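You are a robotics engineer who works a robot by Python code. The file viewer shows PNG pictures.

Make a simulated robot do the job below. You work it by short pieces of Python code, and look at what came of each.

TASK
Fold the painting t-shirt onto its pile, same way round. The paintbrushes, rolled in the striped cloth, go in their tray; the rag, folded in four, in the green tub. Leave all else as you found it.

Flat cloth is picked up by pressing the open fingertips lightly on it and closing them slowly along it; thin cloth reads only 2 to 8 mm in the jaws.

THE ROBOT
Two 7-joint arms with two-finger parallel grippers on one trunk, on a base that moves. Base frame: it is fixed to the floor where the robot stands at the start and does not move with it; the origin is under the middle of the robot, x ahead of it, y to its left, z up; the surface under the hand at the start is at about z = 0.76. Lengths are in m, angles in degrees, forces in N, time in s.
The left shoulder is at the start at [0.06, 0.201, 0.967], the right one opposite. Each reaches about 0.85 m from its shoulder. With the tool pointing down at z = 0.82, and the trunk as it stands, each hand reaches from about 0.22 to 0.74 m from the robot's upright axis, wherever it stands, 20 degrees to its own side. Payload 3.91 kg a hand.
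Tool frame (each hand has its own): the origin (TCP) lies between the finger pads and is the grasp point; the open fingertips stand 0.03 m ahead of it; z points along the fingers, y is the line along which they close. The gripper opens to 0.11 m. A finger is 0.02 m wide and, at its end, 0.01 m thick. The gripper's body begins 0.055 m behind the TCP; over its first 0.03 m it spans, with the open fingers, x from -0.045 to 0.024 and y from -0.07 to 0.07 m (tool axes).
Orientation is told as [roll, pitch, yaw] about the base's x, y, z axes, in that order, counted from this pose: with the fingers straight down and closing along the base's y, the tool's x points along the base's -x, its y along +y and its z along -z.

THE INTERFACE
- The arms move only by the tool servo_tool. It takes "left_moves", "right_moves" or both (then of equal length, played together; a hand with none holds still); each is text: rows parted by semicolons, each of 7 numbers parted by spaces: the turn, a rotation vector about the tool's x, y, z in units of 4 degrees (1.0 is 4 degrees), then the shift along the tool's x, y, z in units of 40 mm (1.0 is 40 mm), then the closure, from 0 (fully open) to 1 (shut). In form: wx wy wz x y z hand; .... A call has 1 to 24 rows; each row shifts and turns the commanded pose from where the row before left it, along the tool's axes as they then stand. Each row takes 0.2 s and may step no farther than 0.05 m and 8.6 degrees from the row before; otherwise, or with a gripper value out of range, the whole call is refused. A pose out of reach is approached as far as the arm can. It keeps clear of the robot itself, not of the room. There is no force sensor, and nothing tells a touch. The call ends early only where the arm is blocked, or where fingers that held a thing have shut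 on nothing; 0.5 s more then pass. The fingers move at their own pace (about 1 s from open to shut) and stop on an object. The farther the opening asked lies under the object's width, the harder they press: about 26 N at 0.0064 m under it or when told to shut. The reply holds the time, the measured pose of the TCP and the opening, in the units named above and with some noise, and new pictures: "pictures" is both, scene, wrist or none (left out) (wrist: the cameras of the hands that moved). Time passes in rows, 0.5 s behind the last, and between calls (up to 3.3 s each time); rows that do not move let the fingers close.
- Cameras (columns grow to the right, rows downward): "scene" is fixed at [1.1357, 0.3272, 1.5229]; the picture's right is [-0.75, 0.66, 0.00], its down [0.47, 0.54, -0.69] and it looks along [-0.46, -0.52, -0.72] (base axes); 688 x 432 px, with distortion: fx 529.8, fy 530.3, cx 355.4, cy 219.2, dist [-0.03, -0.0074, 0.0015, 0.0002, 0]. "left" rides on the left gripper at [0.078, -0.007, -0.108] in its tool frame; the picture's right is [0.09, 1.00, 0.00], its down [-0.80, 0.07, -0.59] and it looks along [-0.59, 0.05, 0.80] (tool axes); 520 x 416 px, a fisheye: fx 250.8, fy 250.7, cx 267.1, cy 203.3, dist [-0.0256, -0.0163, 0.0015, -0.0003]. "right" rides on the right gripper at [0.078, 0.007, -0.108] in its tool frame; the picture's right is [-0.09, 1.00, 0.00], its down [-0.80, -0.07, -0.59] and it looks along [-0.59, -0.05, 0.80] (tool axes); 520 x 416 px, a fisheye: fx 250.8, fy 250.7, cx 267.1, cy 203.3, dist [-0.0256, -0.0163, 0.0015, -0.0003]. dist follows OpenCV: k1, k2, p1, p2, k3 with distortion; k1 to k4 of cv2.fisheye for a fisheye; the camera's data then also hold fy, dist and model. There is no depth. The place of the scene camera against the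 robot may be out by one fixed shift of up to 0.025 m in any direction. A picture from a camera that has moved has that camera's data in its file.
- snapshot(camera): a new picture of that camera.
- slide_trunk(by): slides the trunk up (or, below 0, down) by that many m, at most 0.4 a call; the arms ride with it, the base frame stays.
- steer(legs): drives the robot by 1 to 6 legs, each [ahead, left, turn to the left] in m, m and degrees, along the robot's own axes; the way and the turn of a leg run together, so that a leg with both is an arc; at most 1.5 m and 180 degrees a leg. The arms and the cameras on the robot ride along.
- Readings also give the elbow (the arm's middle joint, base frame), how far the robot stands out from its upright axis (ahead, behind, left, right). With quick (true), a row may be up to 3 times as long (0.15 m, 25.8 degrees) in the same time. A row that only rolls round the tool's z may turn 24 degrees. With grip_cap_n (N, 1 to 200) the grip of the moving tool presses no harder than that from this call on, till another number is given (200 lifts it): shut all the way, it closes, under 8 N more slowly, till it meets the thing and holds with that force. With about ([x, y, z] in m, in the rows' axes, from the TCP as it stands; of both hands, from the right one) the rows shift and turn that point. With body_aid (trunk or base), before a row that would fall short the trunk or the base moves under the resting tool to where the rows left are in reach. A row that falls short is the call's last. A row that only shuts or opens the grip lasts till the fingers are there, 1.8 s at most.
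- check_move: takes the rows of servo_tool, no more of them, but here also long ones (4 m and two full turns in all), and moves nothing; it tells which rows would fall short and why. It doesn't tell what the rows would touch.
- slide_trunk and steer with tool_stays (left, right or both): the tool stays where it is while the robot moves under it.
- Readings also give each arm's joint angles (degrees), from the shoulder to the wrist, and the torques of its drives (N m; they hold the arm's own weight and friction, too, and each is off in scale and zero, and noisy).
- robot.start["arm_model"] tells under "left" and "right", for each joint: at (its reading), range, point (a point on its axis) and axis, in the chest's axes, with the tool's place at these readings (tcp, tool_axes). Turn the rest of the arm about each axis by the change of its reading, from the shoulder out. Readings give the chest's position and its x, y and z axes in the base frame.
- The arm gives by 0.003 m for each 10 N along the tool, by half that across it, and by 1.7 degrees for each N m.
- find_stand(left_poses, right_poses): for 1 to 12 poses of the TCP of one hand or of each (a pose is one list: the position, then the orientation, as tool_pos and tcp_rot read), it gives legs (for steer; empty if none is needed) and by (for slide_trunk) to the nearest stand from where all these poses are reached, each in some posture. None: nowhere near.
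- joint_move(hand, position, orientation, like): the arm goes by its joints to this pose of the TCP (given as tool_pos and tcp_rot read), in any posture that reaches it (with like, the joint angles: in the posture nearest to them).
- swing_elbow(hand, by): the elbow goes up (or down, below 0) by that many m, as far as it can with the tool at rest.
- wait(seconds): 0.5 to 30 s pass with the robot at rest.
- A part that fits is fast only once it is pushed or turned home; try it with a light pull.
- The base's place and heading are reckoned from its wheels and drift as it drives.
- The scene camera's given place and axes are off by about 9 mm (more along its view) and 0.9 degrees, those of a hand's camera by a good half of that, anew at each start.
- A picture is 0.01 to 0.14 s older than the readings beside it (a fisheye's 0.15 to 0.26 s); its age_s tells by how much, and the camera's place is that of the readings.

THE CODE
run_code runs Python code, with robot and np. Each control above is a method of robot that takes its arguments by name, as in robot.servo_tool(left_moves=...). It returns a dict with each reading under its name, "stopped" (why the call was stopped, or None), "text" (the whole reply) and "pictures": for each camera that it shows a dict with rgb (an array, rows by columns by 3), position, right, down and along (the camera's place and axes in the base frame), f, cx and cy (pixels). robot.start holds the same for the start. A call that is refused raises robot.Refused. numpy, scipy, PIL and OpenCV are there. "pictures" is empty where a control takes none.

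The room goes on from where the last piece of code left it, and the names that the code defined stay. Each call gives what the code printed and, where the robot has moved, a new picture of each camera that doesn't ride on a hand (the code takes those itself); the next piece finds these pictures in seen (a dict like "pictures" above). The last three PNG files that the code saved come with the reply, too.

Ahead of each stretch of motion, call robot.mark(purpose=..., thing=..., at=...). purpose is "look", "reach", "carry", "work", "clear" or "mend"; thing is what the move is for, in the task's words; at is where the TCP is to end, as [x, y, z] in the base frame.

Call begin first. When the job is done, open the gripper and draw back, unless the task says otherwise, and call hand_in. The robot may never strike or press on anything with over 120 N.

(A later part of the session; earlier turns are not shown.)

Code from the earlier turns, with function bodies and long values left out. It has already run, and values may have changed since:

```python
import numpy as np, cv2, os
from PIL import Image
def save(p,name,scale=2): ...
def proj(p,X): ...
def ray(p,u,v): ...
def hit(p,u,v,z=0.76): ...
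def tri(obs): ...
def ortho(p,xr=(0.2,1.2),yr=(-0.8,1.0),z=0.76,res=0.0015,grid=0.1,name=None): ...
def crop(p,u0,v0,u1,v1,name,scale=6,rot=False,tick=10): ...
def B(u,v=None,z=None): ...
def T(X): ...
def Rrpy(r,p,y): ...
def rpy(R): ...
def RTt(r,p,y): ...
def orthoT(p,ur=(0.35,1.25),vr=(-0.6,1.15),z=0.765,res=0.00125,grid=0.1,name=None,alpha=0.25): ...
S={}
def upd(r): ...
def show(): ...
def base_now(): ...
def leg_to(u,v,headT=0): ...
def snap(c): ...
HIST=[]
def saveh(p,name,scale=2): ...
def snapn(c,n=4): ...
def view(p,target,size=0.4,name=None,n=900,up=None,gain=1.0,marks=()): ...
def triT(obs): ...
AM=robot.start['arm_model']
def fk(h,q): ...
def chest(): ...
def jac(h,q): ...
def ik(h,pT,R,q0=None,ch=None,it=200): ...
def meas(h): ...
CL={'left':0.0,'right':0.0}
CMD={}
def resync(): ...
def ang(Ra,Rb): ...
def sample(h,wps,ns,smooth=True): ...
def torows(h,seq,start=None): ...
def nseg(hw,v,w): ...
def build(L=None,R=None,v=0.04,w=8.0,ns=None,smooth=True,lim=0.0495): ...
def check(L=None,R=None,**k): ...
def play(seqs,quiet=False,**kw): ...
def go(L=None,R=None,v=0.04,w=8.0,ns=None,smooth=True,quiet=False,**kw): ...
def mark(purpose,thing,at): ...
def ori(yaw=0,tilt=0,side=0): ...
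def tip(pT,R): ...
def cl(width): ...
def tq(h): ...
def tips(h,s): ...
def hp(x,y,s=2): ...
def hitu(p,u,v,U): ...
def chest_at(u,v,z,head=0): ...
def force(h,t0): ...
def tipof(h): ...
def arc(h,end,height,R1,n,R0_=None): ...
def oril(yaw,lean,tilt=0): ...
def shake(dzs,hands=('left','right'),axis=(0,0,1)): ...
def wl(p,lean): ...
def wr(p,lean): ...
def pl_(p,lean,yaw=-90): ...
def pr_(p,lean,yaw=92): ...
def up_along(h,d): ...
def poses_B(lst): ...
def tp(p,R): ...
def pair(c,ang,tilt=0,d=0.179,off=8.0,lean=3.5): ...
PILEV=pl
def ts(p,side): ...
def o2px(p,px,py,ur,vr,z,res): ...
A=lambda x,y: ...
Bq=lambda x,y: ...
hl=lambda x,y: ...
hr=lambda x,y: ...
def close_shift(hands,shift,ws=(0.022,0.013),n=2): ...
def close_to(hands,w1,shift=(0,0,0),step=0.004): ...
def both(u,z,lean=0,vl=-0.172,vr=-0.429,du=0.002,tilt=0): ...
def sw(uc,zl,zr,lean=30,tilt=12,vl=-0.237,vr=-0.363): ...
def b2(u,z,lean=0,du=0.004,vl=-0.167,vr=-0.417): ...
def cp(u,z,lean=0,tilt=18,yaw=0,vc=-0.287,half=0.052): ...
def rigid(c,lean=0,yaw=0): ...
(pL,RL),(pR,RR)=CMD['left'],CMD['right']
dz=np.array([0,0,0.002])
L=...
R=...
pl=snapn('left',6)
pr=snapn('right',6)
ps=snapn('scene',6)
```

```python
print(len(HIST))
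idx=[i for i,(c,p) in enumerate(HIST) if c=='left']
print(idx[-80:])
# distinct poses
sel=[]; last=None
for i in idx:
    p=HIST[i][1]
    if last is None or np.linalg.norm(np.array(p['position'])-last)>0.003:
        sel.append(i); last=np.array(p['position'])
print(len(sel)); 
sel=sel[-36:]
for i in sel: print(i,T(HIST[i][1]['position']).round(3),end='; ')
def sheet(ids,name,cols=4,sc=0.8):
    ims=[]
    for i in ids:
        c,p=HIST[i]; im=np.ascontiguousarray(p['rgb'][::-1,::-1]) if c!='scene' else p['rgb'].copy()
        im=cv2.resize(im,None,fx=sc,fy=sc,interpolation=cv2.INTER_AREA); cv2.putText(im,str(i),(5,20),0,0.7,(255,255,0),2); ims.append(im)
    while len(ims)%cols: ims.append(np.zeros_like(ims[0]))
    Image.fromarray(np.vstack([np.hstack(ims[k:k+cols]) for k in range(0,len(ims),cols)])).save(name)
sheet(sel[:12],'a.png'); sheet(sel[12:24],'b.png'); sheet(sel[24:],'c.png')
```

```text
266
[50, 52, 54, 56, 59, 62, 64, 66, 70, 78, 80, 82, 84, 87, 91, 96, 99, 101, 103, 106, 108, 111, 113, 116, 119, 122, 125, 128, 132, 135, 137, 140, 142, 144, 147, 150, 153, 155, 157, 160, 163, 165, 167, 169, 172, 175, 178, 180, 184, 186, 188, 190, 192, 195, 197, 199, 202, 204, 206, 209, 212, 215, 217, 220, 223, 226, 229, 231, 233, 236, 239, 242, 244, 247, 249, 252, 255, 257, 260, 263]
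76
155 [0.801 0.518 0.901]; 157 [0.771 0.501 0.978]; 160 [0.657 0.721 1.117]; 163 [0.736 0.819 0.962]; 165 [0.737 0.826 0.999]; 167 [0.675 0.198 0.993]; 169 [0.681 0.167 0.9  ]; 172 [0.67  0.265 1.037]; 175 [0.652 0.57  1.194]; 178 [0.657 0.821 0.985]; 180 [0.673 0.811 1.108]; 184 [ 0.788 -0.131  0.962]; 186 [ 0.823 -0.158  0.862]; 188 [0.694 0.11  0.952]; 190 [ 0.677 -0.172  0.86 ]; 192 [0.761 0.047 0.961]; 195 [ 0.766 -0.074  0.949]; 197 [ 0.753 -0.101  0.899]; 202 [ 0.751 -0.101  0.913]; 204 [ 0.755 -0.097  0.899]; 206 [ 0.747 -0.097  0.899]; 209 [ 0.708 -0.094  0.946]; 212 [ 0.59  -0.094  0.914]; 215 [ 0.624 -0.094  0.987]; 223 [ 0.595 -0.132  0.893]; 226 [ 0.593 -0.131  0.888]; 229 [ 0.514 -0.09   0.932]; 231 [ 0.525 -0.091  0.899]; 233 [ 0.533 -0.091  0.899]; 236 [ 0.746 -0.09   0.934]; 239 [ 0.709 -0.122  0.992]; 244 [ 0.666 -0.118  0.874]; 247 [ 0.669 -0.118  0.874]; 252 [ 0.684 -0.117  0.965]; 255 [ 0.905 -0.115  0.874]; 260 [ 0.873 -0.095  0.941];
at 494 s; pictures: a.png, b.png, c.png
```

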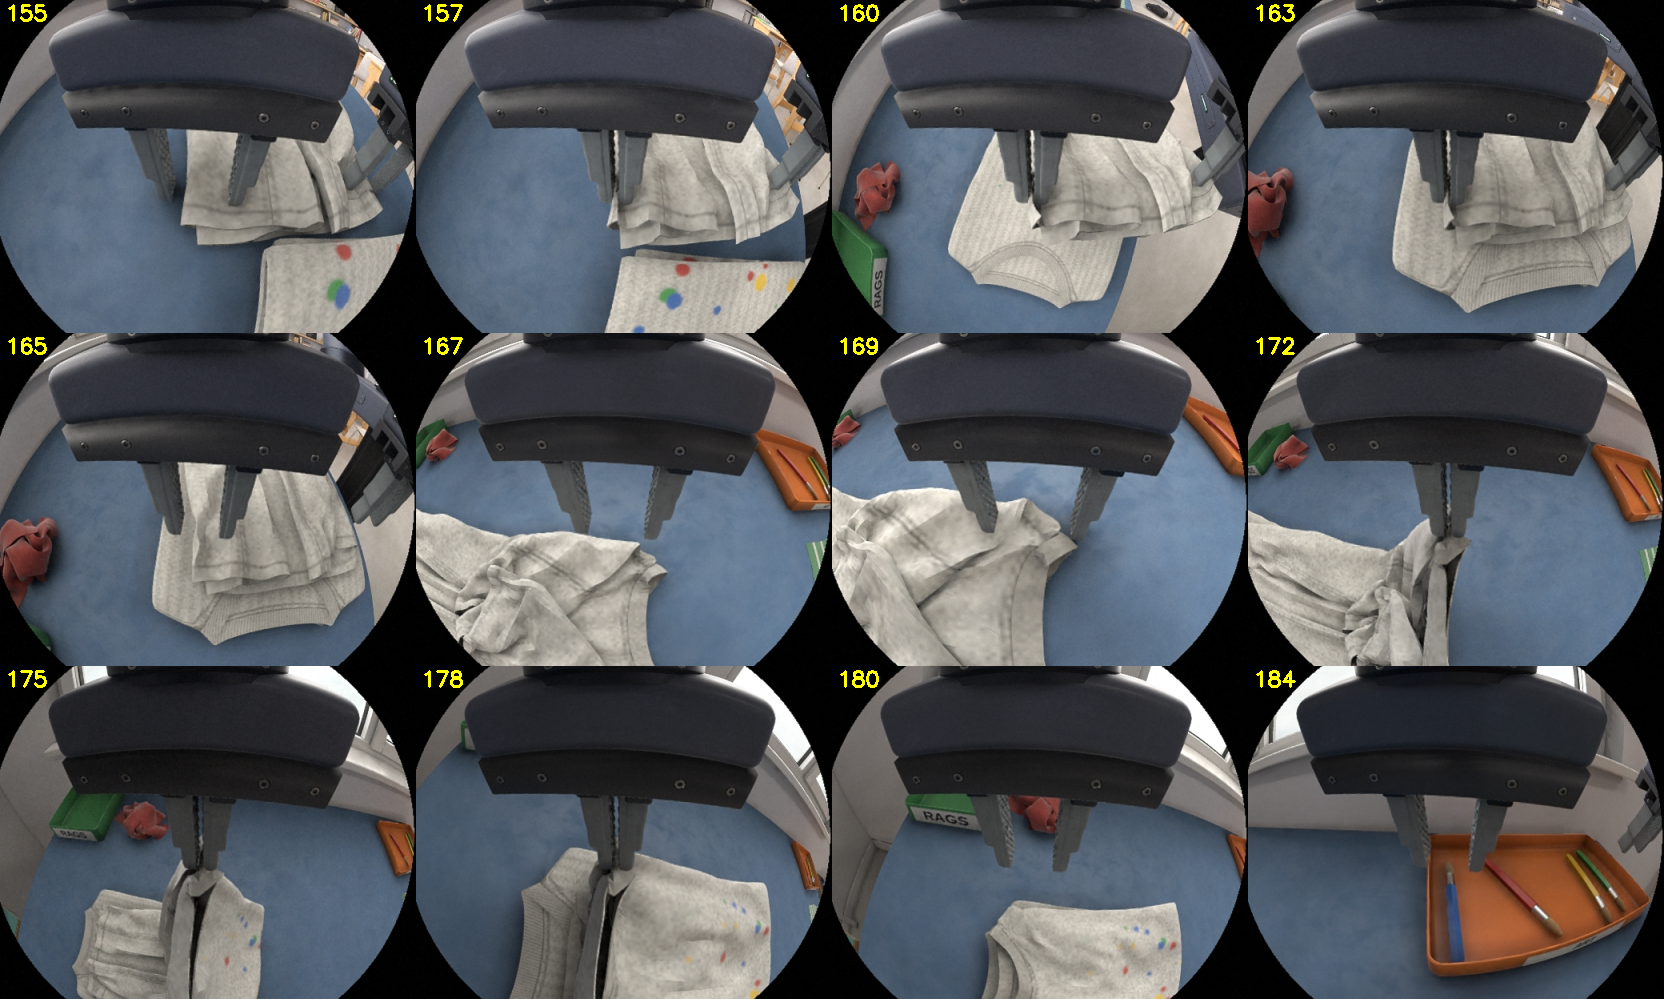

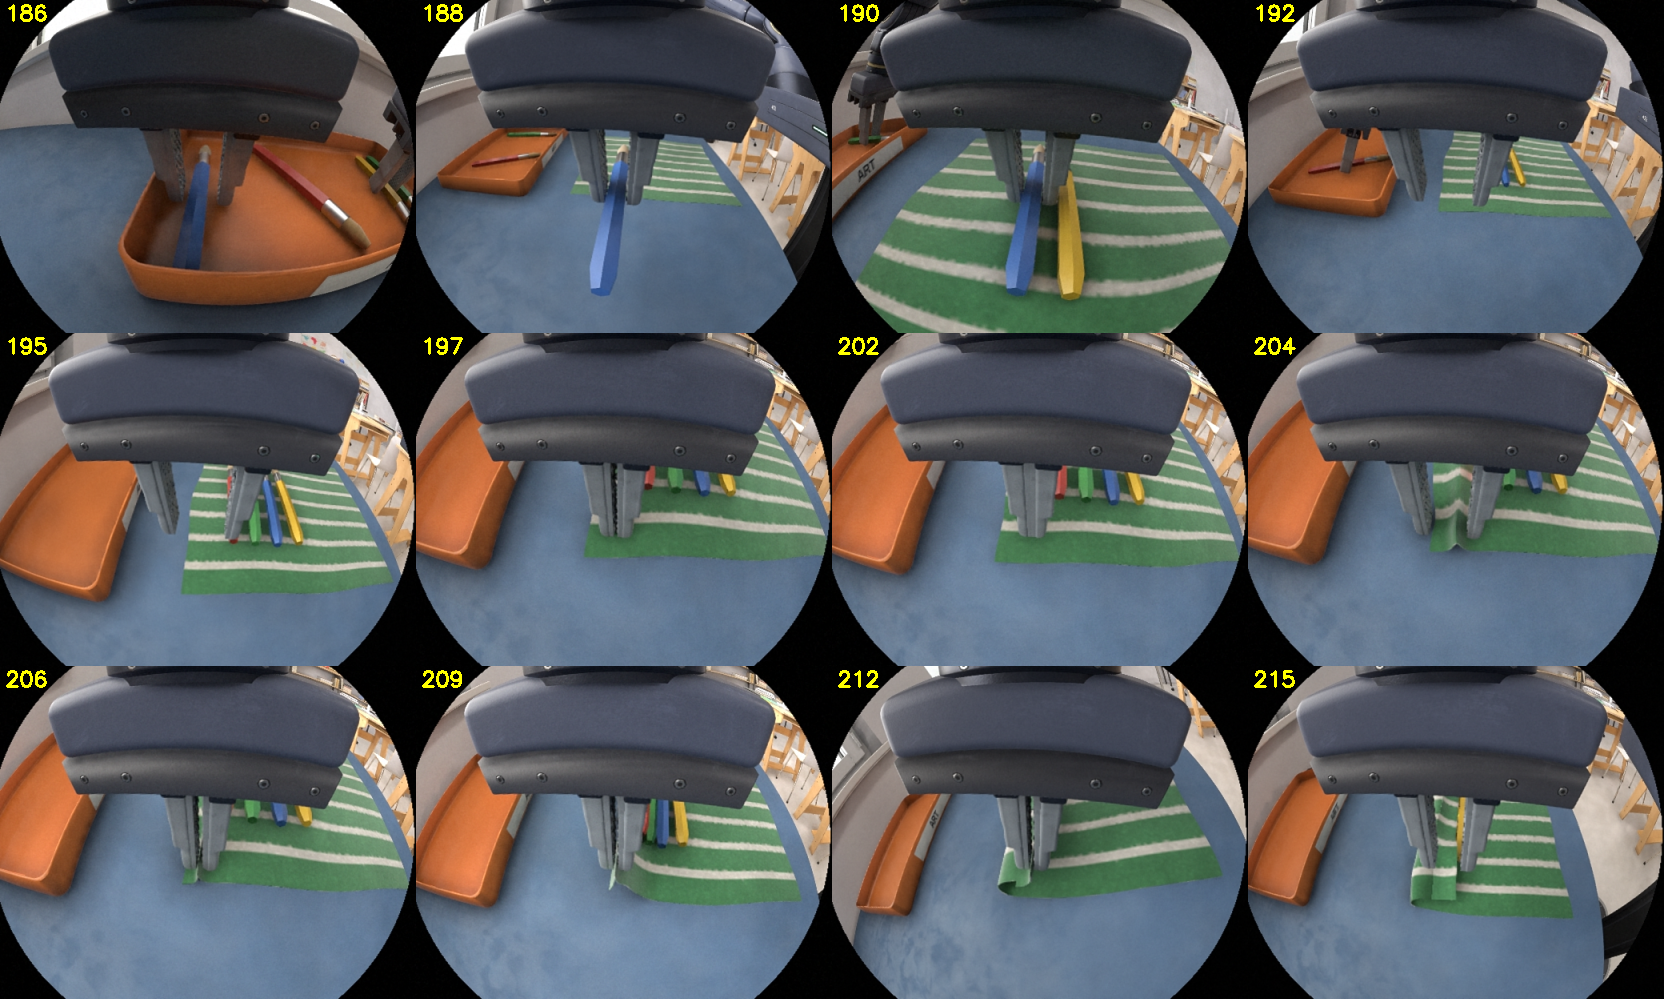

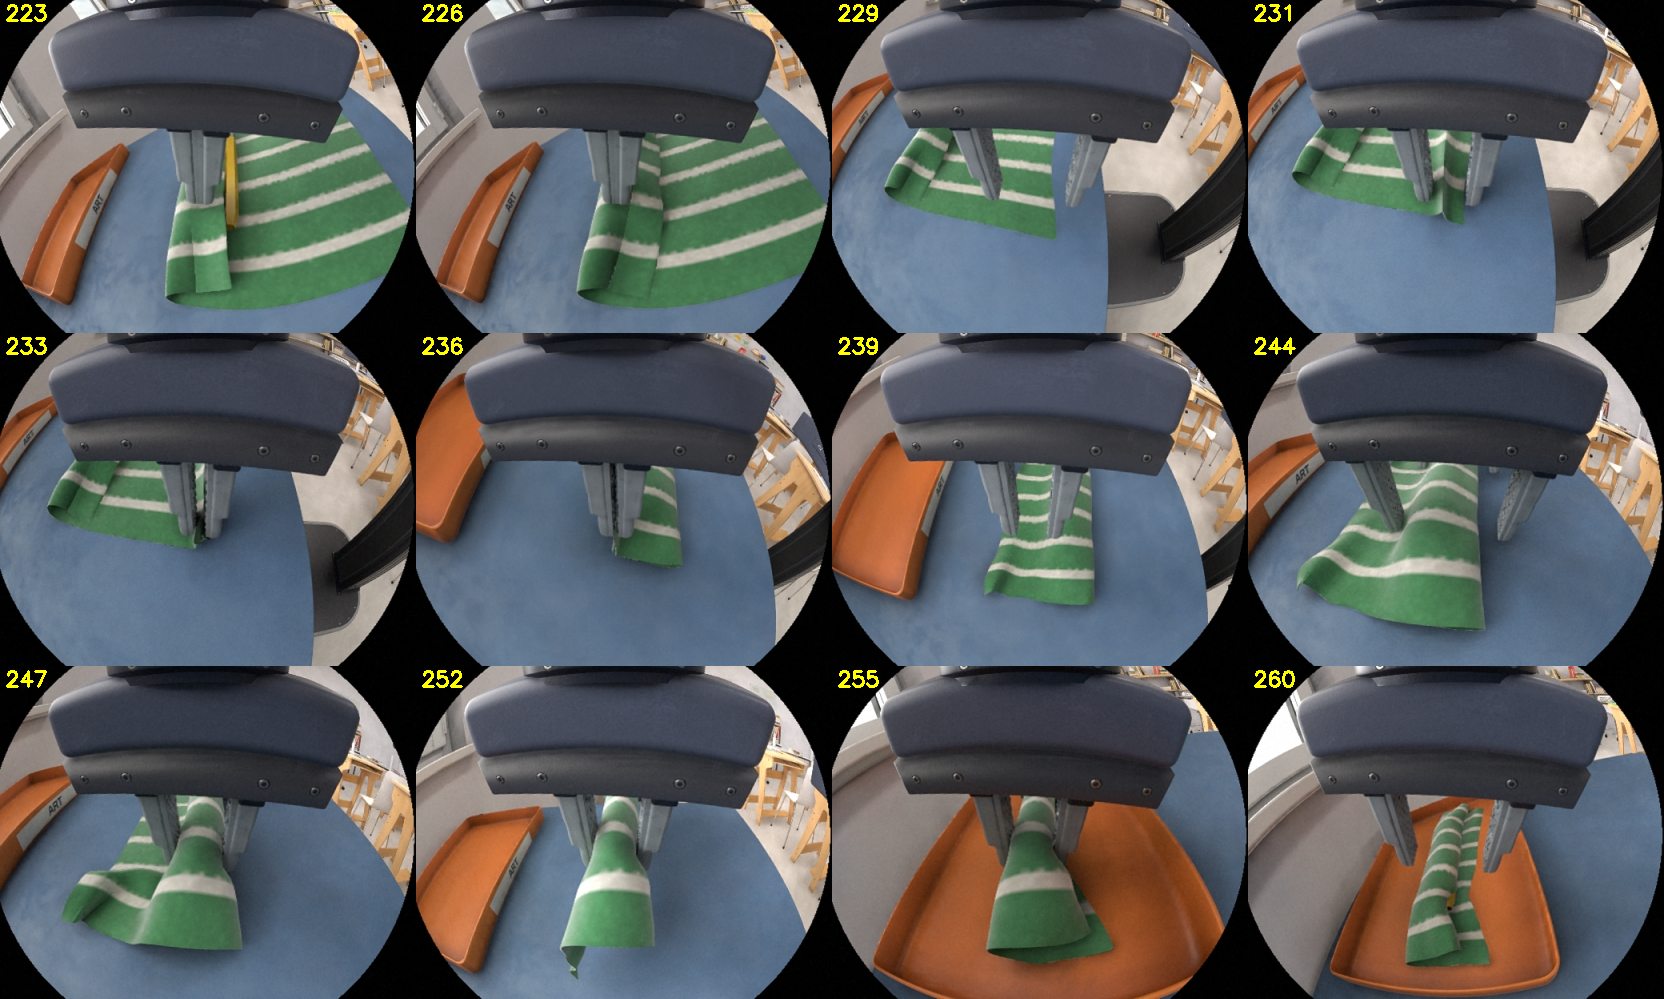

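```python
view(HIST[257][1],(0.96,-0.19,0.775),0.12,'a.png',up=(0,-1,1),gain=1.3)
view(HIST[165][1],(1.0,0.8,0.78),0.35,'b.png',gain=1.2)
view(PILEV,(1.0,0.85,0.78),0.45,'c.png',gain=1.2)
print(T(PILEV['position']),T(PILEV['along']))
```

```text
[0.65739609 0.72109698 1.1167    ] [ 0.04665395 -0.27650392 -0.9599    ]
at 494 s; pictures: a.png, b.png, c.png
```

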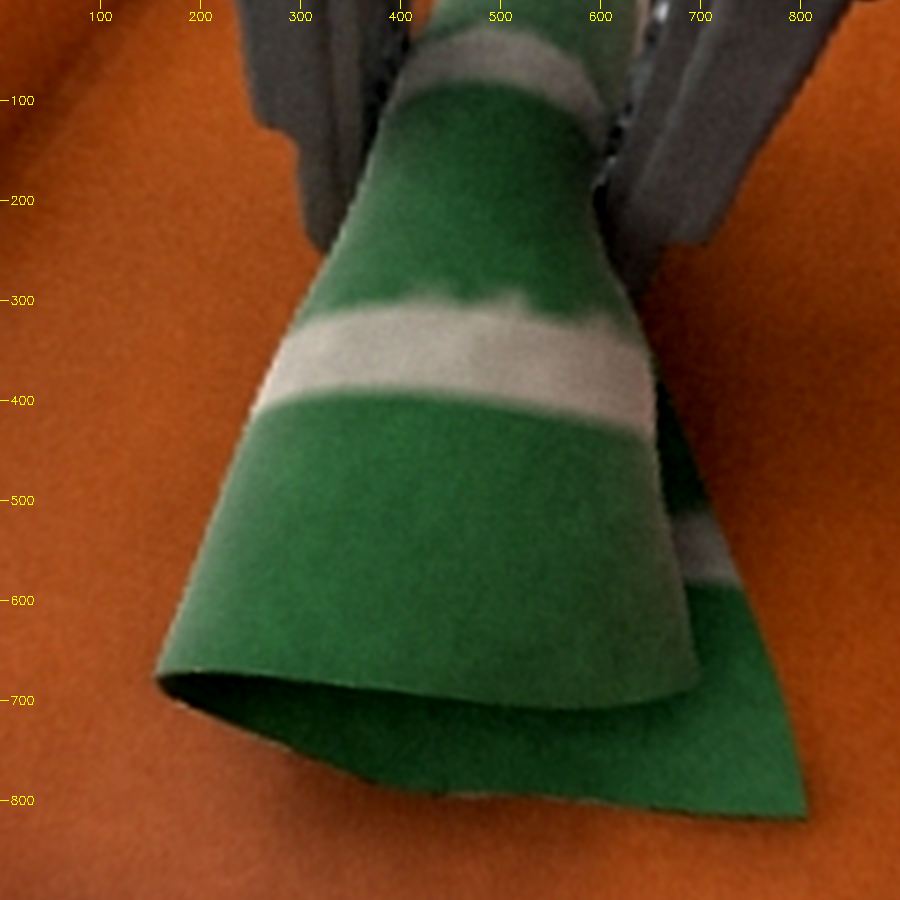

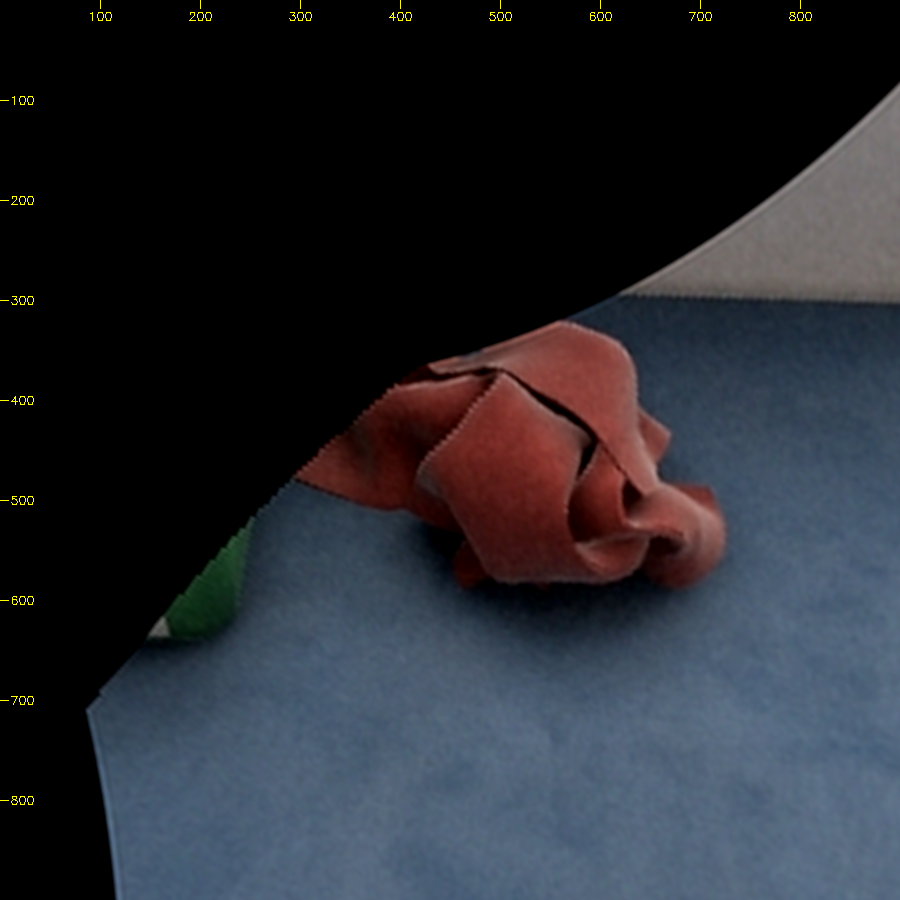

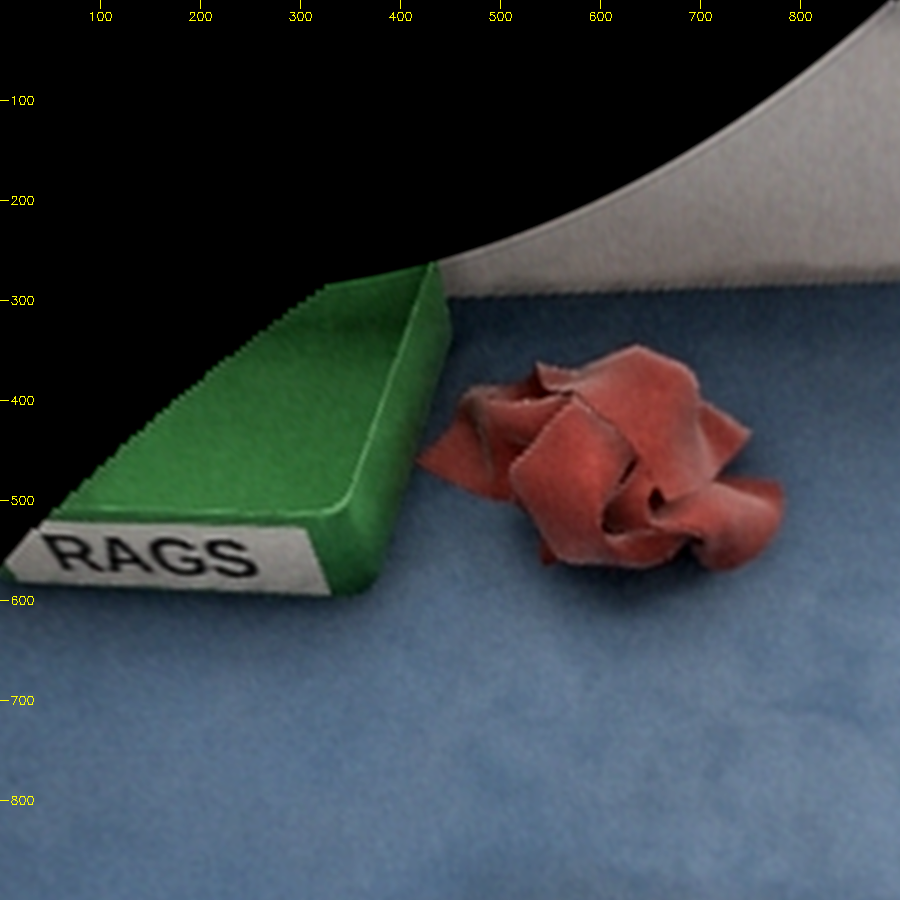

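```python
Rf=ori(0,30)
L=[((0.86,-0.12,0.94),ori(-55,25),cl(0.055)),((0.77,0.04,0.97),Rf,cl(0.055))]
R=[((0.87,-0.35,0.93),ori(60,25),cl(0.055)),((0.79,-0.27,0.95),Rf,cl(0.055))]
r=check(L=L,R=R); print(r['text'][:400])
if 'every row' in r['text']:
    mark('clear','paintbrushes rolled in the striped cloth',(0.79,-0.27,0.95))
    go(L=L,R=R)
    pl=snapn('left',4); pr=snapn('right',6); ps=snap('scene')
    saveh(pr,'r.png'); view(pr,(0.965,-0.28,0.775),0.32,'a.png',gain=1.3); view(ps,(0.965,-0.28,0.78),0.35,'s.png',gain=1.2)
```

```text
rows [6, 8] | every row is in reach
every row is in reach
rows 14 err mm/deg {'left': (array([ 0.1,  1. , -0.3]), np.float64(0.4)), 'right': (array([-0.2,  1.6, -0.1]), np.float64(0.2))}
left T [0.7701 0.041  0.9697] rpyT [ -0.4 -30.1   0.3] w 0.0555 q [-31.6, 43.4, -34.2, 113.3, 7.3, 0.3, -1.3] elbT [0.51 0.04 1.42]
right T [ 0.7898 -0.2684  0.9499] rpyT [  0.1 -29.8  -0. ] w 0.055 q [-32.8, 50.1, -32.8, 107.8, -16.9, 1.2, 27.3] elbT [ 0.52 -0.27  1.4 ]
base T [ 0.246 -0.129] head -0.1 chest z 1.1444 clock 497.6 stopped None
at 498 s; pictures: scene, r.png, a.png, s.png
```

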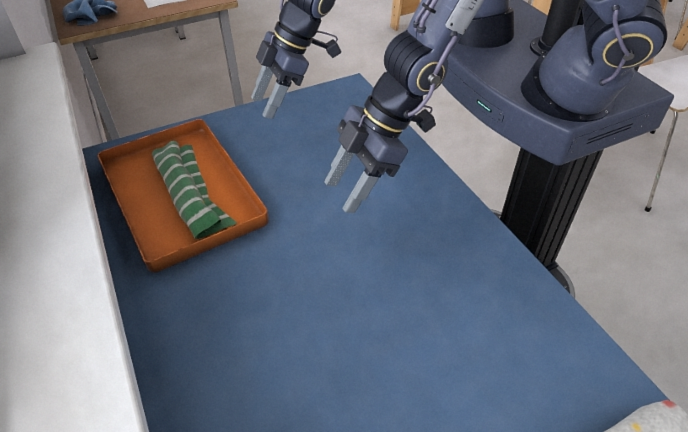

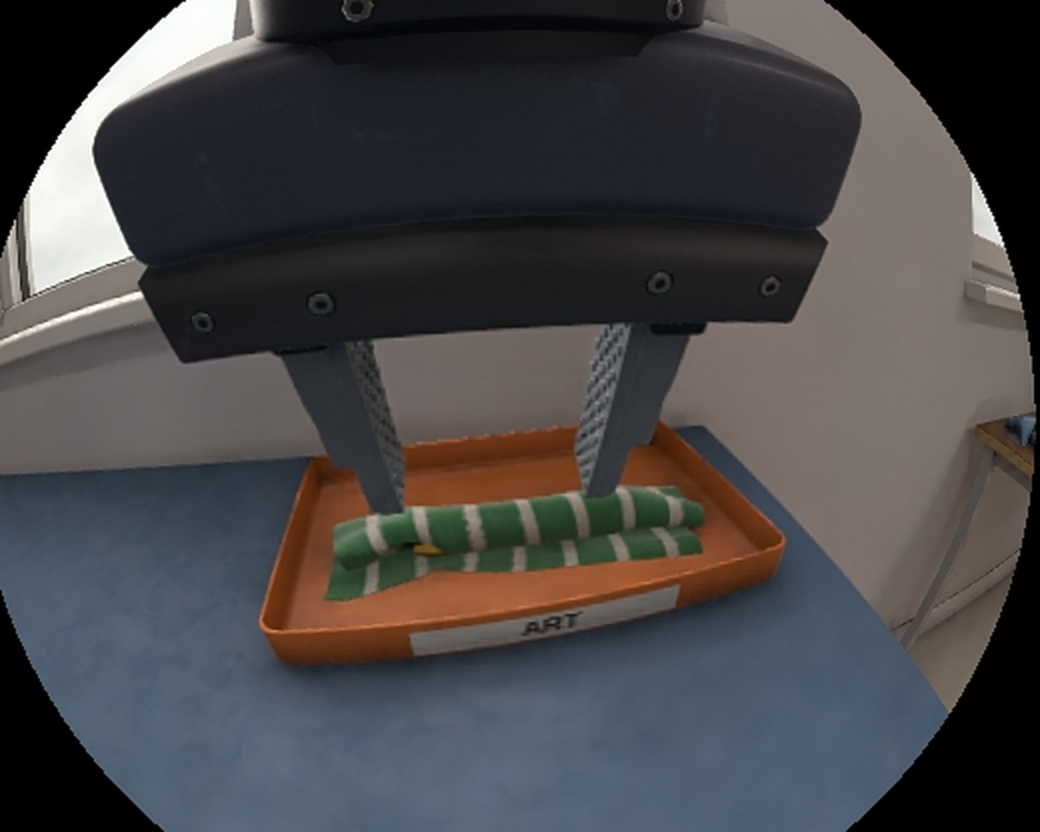

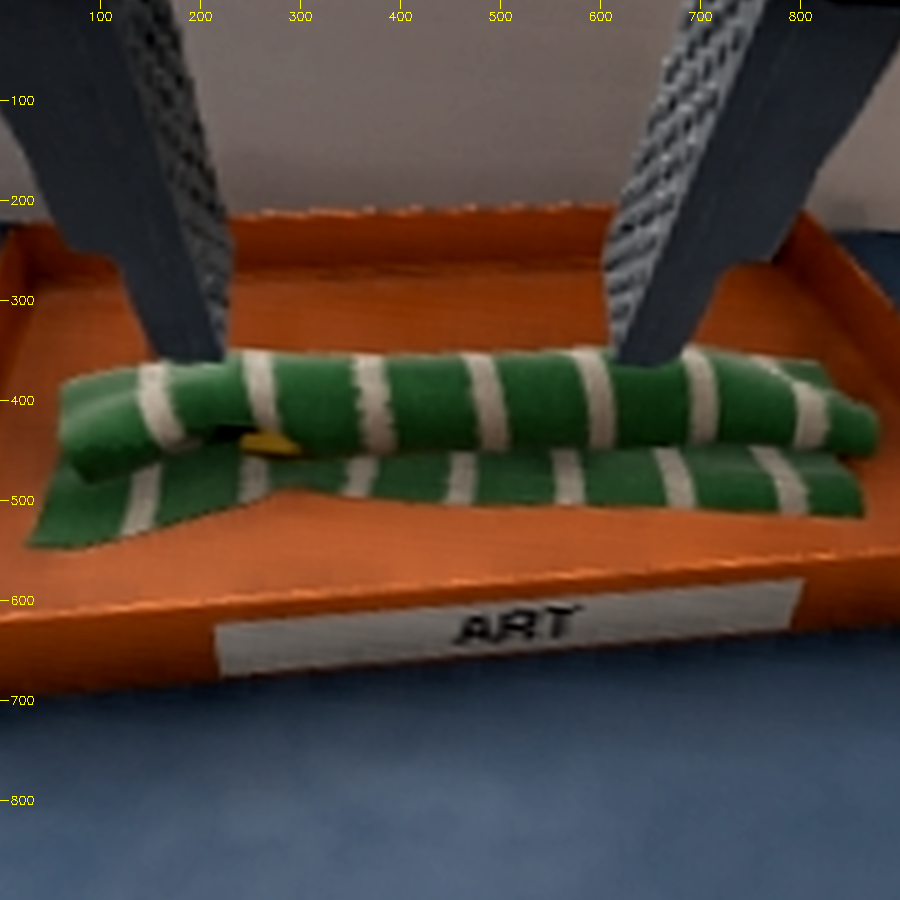

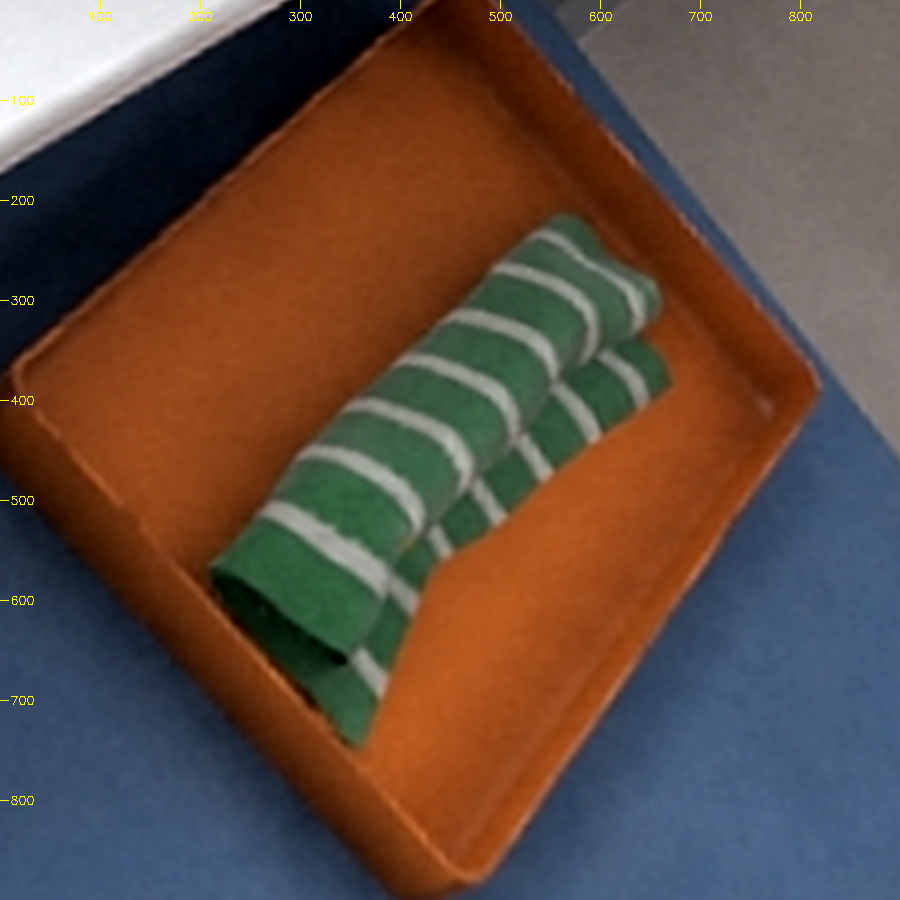

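```python
mark('reach','rag',(0.86,0.75,0.97))
upd(robot.steer(legs=[leg_to(0.32,0.58,0)])); resync(); show()
pl=snapn('left',6); pr=snapn('right',6)
RAGL0,RAGR0=pl,pr
saveh(pl,'l.png'); view(pl,(1.0,0.775,0.78),0.26,'a.png',gain=1.3); view(pr,(1.0,0.775,0.78),0.26,'b.png',gain=1.3)
```

```text
left T [0.8417 0.7538 0.97  ] rpyT [ -0.2 -30.1   0.8] w 0.0555 q [-31.9, 43.5, -34.4, 113.4, 7.4, 0.4, -1.2] elbT [0.58 0.75 1.42]
right T [0.865  0.4452 0.95  ] rpyT [  0.1 -29.8   0.7] w 0.055 q [-32.8, 50.1, -32.8, 107.8, -16.9, 1.2, 27.3] elbT [0.6  0.44 1.4 ]
base T [0.321 0.577] head 0.5 chest z 1.1444 clock 501.6 stopped None
at 502 s; pictures: scene, l.png, a.png, b.png
```

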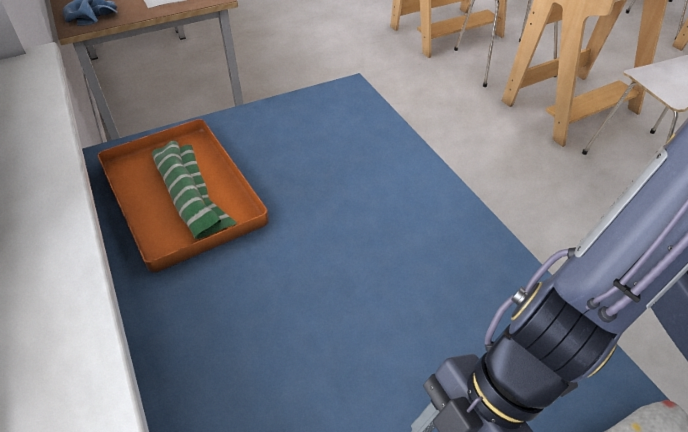

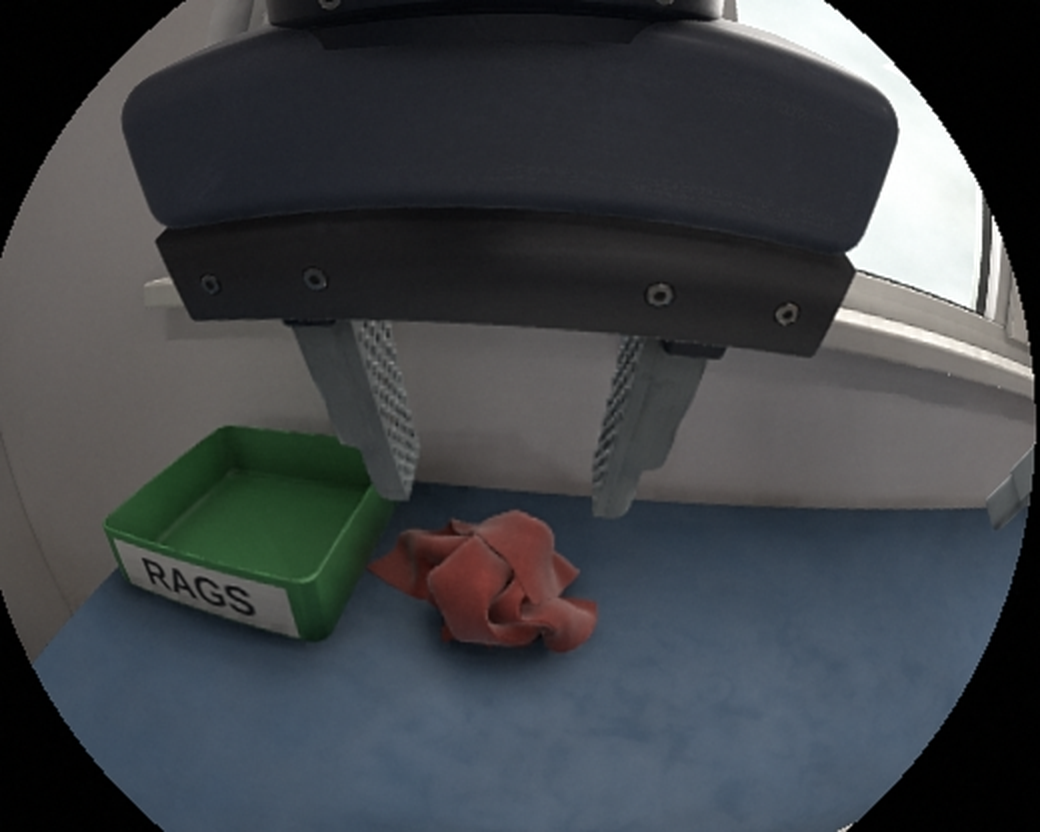

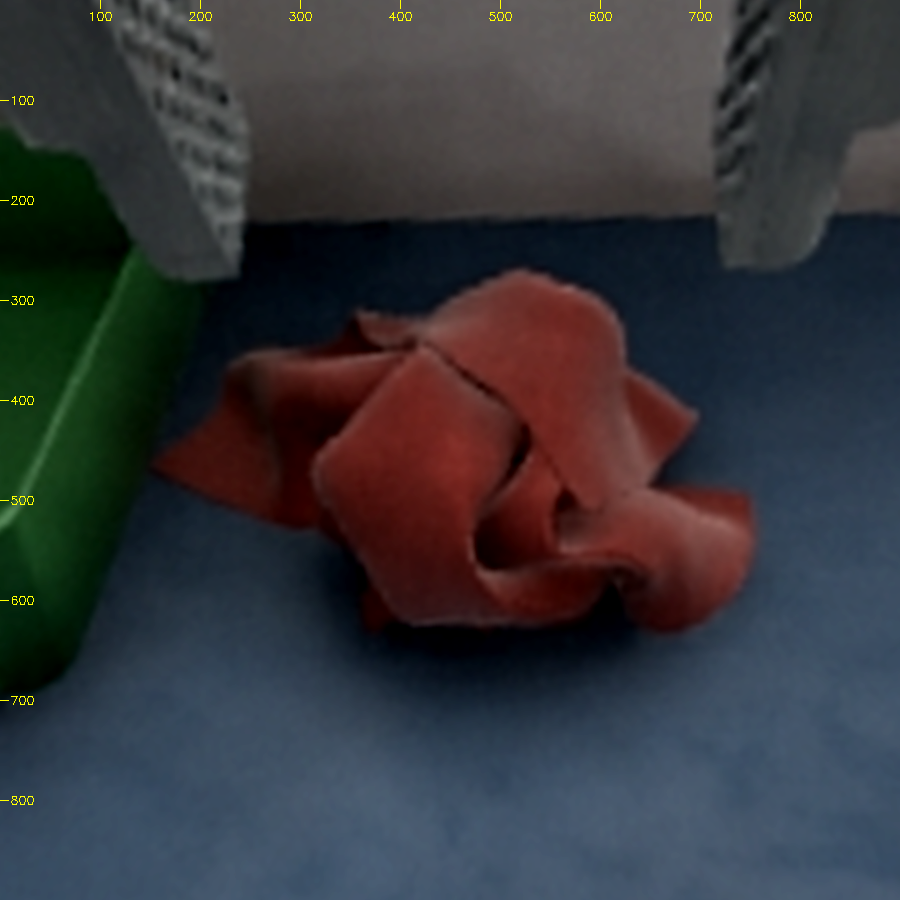

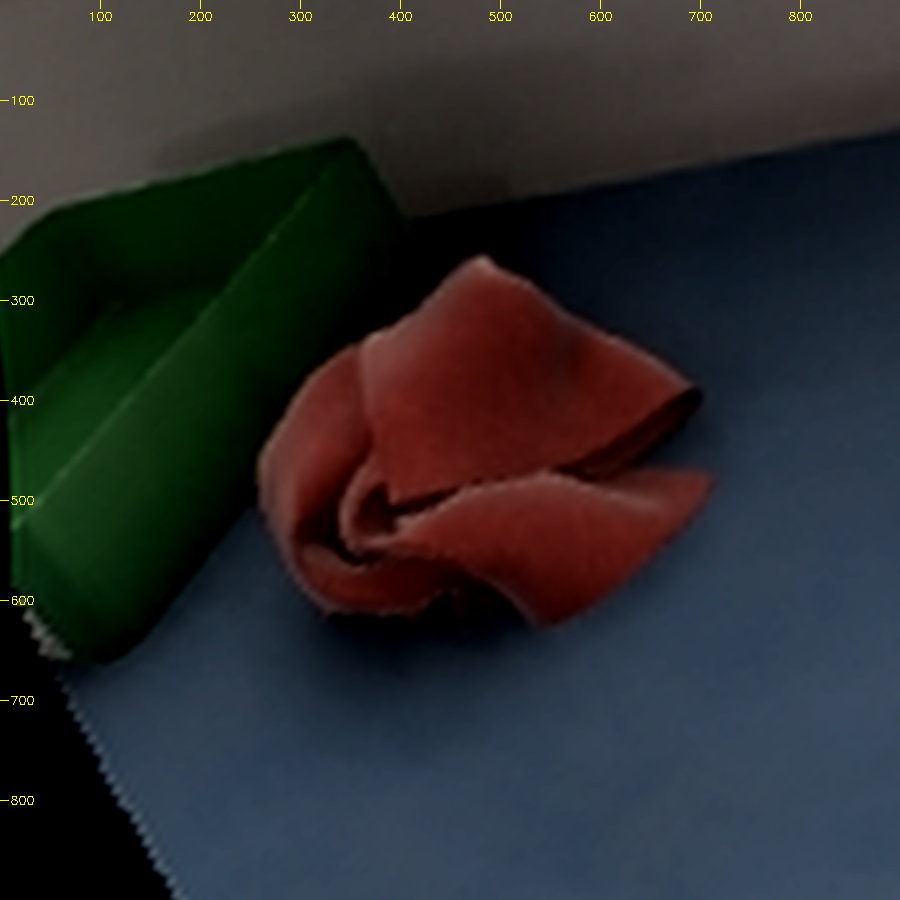

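```python
def viewg(p,target,size,name,gamma=0.7,up=None,marks=()):
    q=view(p,target,size,None,up=up); im=(255*(q['rgb']/255.)**gamma).astype(np.uint8)
    bl=cv2.GaussianBlur(im,(0,0),6); im=cv2.addWeighted(im,1.8,bl,-0.8,0)
    for k in range(100,900,100):
        cv2.line(im,(k,0),(k,8),(255,255,0),1); cv2.putText(im,str(k),(k-12,20),0,0.4,(255,255,0),1)
        cv2.line(im,(0,k),(8,k),(255,255,0),1); cv2.putText(im,str(k),(10,k+4),0,0.4,(255,255,0),1)
    for i,m in enumerate(marks):
        c=proj(q,B(m)); c=(int(c[0]),int(c[1])); cv2.drawMarker(im,c,(0,255,255),cv2.MARKER_CROSS,12,1); cv2.putText(im,str(i),(c[0]+6,c[1]-6),0,0.5,(0,255,255),1)
    Image.fromarray(im).save(name); return q
qa=viewg(RAGL0,(1.0,0.775,0.78),0.26,'a.png'); qb=viewg(RAGR0,(1.0,0.775,0.78),0.26,'b.png')
for n,a,b in [('E',(590,511),(393,502)),('D',(750,492),(715,478)),('fold',(697,415),(700,392)),('top',(525,270),(483,257)),('Dfront',(675,632),(548,626))]:
    print(n,triT([(qa,*a),(qb,*b)]))
print('A',T(hit(qa,155,465,0.764)),'D',T(hit(qa,750,492,0.764)),T(hit(qb,715,478,0.764)))
qc=viewg(RAGL0,(1.0,0.97,0.79),0.32,'c.png')
```

```text
E (array([0.9449, 0.7366, 0.8105]), array([0.0014, 0.0014]))
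D (array([0.9977, 0.6887, 0.7669]), array([0.0012, 0.0012]))
fold (array([1.0235, 0.7021, 0.7745]), array([0.0012, 0.0012]))
top (array([1.0294, 0.753 , 0.8232]), array([0.0011, 0.0011]))
Dfront (array([0.9455, 0.714 , 0.7662]), array([0.0015, 0.0015]))
A [1.0119515  0.86822288 0.764     ] D [0.99901665 0.68822275 0.764     ] [1.00259015 0.69250006 0.764     ]
at 502 s; pictures: a.png, b.png, c.png
```

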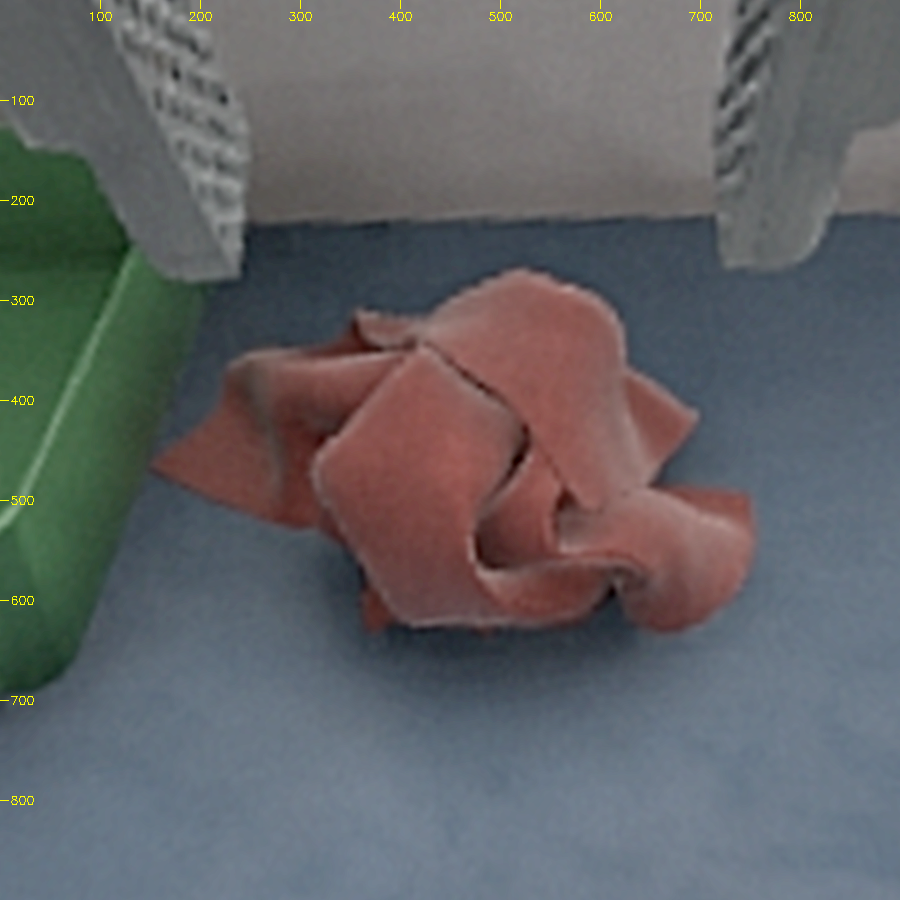

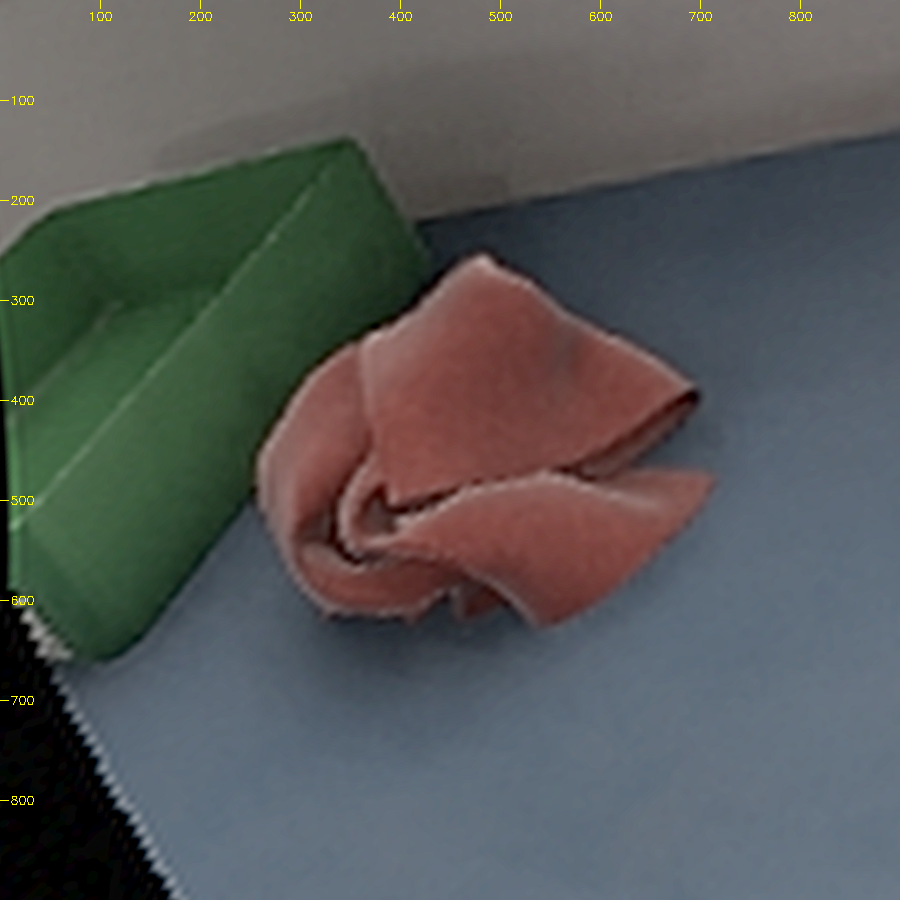

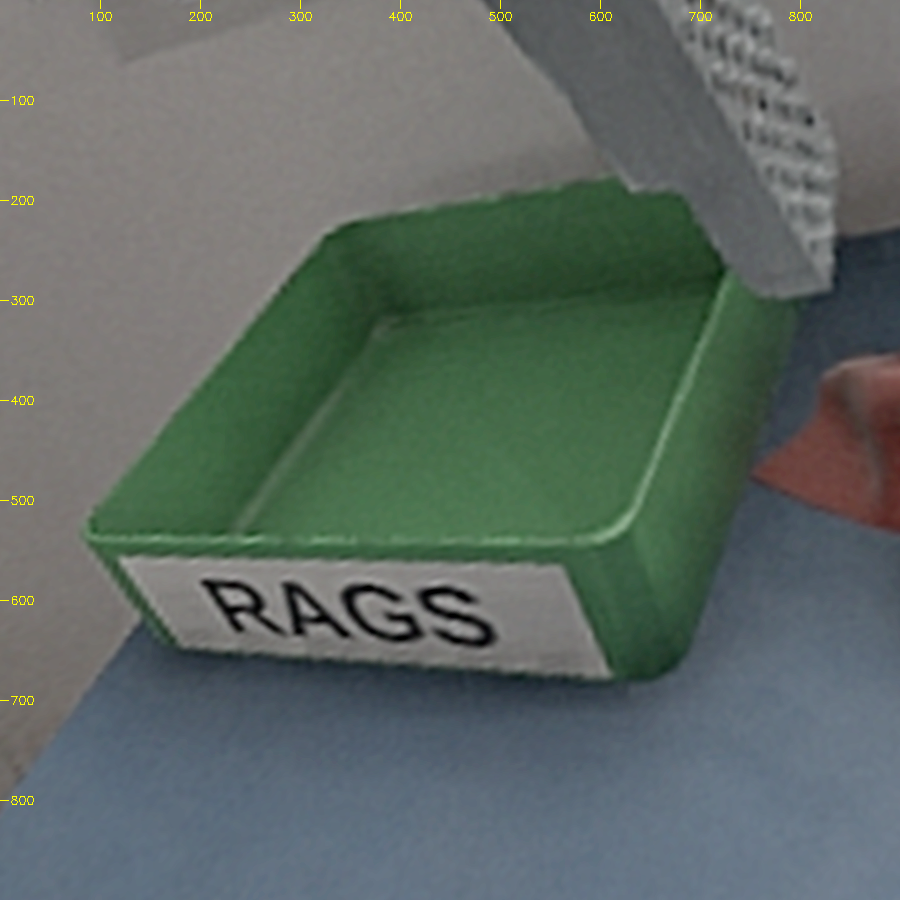

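```python
print(S['chest'] if 'chest' in S else [k for k in S.keys()])
c,Rc=chest(); print(T(c))
for z in (1.144,1.05,0.99,0.95):
    for tilt in (0,10,20):
        R_=ori(-25,tilt); p_=tip((0.985,0.70,0.76),R_)
        print(z,tilt,'L',ik('left',p_,R_,ch=chest_at(0.321,0.577,z,0.5)))
print(AM['left']['range'])
for n,a,b in [('crest',(665,490),(570,478)),('crest2',(720,520),(640,497)),('curl',(555,545),(385,540))]:
    print(n,triT([(qa,*a),(qb,*b)]))
for n,pt in [('fl',(88,535)),('fr',(625,540)),('bl',(335,228))]:
    for z in (0.81,0.82,0.83): print(n,z,T(hit(qc,*pt,z)).round(3))
for n,pt in [('flb',(175,648)),('frb',(665,678))]: print(n,T(hit(qc,*pt,0.761)).round(3))
print('backright rim', triT([(view(PILEV,(1.0,0.85,0.78),0.45),435,263),(qb,352,138)]), 'frontright rim',triT([(qc,622,538),(qb,18,527)]))
```

```text
['stopped', 'clock', 'left_tool_pos', 'left_tcp_rot', 'left_width', 'left_joint angles', 'left_joint torques', 'left_elbow', 'right_tool_pos', 'right_tcp_rot', 'right_width', 'right_joint angles', 'right_joint torques', 'right_elbow', 'trunk travel left (down, up)', 'robot x, y, heading', 'stands out', 'chest position', 'chest axes', 'arm_model', "right joints allow a turn about the tool's z of", "left joints allow a turn about the tool's z of", 'stopped in row 5 (left hand)', 'stopped in row 2 (right hand)', 'stopped in row 10 (right hand)']
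[0.32401927 0.58041881 1.1444    ]
1.144 0 L (array([ -7.3,  92.8, -19.2,  28.5,  -0.9,  61.5, -17.3]), 0.0001)
1.144 10 L (array([ -7.1,  84.1, -15. ,  48.2,  -2.5,  40.5, -18.8]), 0.0)
1.144 20 L (array([ -3.9,  79.1,  -9.6,  61. ,  -5.9,  22.7, -20. ]), 0.0001)
1.05 0 L (array([-12. ,  80.5, -20.5,  38.1,   0.4,  65. , -17.7]), 0.0002)
1.05 10 L (array([-11.8,  72.6, -16.9,  55.1,  -0.8,  45.9, -19. ]), 0.0001)
1.05 20 L (array([ -8.8,  67.2, -11.8,  67.6,  -3.2,  28.7, -20.2]), 0.0001)
0.99 0 L (array([-14.5,  74.8, -21.8,  39.3,   1.2,  70. , -18. ]), 0.0)
0.99 10 L (array([-14.6,  66.6, -18.5,  56.2,   0.3,  51.3, -19.2]), 0.0)
0.99 20 L (array([-12.1,  60.7, -13.8,  68.9,  -1.4,  34.2, -20.6]), 0.0001)
0.95 0 L (array([-15.9,  71.8, -22.7,  38.5,   1.7,  74.2, -18.1]), 0.0001)
0.95 10 L (array([-16.5,  63.2, -19.8,  55.7,   1.1,  55.6, -19.3]), 0.0001)
0.95 20 L (array([-14.4,  57. , -15.3,  68.7,  -0.2,  38.6, -20.7]), 0.0001)
[[-129.0, 129.0], [-84.0, 118.0], [-147.0, 147.0], [2.0, 152.0], [-164.0, 164.0], [-115.0, 115.0], [-172.0, 172.0]]
crest (array([0.9793, 0.7152, 0.7851]), array([0.0013, 0.0013]))
crest2 (array([0.9807, 0.6995, 0.7745]), array([0.0029, 0.0029]))
curl (array([0.9425, 0.745 , 0.8004]), array([0.0008, 0.0008]))
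fl 0.81 [0.937 1.089 0.81 ]
fl 0.82 [0.927 1.073 0.82 ]
fl 0.83 [0.917 1.057 0.83 ]
fr 0.81 [0.935 0.877 0.81 ]
fr 0.82 [0.925 0.871 0.82 ]
fr 0.83 [0.915 0.865 0.83 ]
bl 0.81 [1.144 1.089 0.81 ]
bl 0.82 [1.125 1.073 0.82 ]
bl 0.83 [1.105 1.057 0.83 ]
flb [0.927 1.071 0.761]
frb [0.928 0.878 0.761]
backright rim (array([1.1135, 0.8714, 0.8221]), array([0.0056, 0.0056])) frontright rim (array([0.9256, 0.8716, 0.8215]), array([0.001, 0.001]))
at 502 s; pictures: none, as the robot has not moved
```

```python
RD=ori(-25,10)
mark('reach','rag',tip((0.982,0.70,0.76),RD))
go(L=[(*tp((0.972,0.703,0.84),RD),cl(0.05))])
pl=snapn('left',6); pr=snapn('right',4); RAGL1=pl
saveh(pl,'l.png'); qa=viewg(pl,(0.99,0.73,0.78),0.2,'a.png'); qb=viewg(pr,(0.99,0.72,0.79),0.2,'b.png')
```

```text
rows 5 err mm/deg {'left': (array([ 0.2, -0.3, -0.4]), np.float64(0.3))}
left T [0.9675 0.7049 0.8691] rpyT [ -0.3  -9.9 -24.9] w 0.0494 q [-12.0, 71.3, -16.8, 60.8, -0.9, 41.5, -18.8] elbT [0.69 0.76 1.27]
right T [0.8653 0.4453 0.9498] rpyT [  0.1 -29.8   0.7] w 0.055 q [-32.9, 50.0, -32.8, 107.9, -16.9, 1.1, 27.3] elbT [0.6  0.44 1.4 ]
base T [0.321 0.577] head 0.5 chest z 1.1444 clock 503.4 stopped None
at 503 s; pictures: scene, l.png, a.png, b.png
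```

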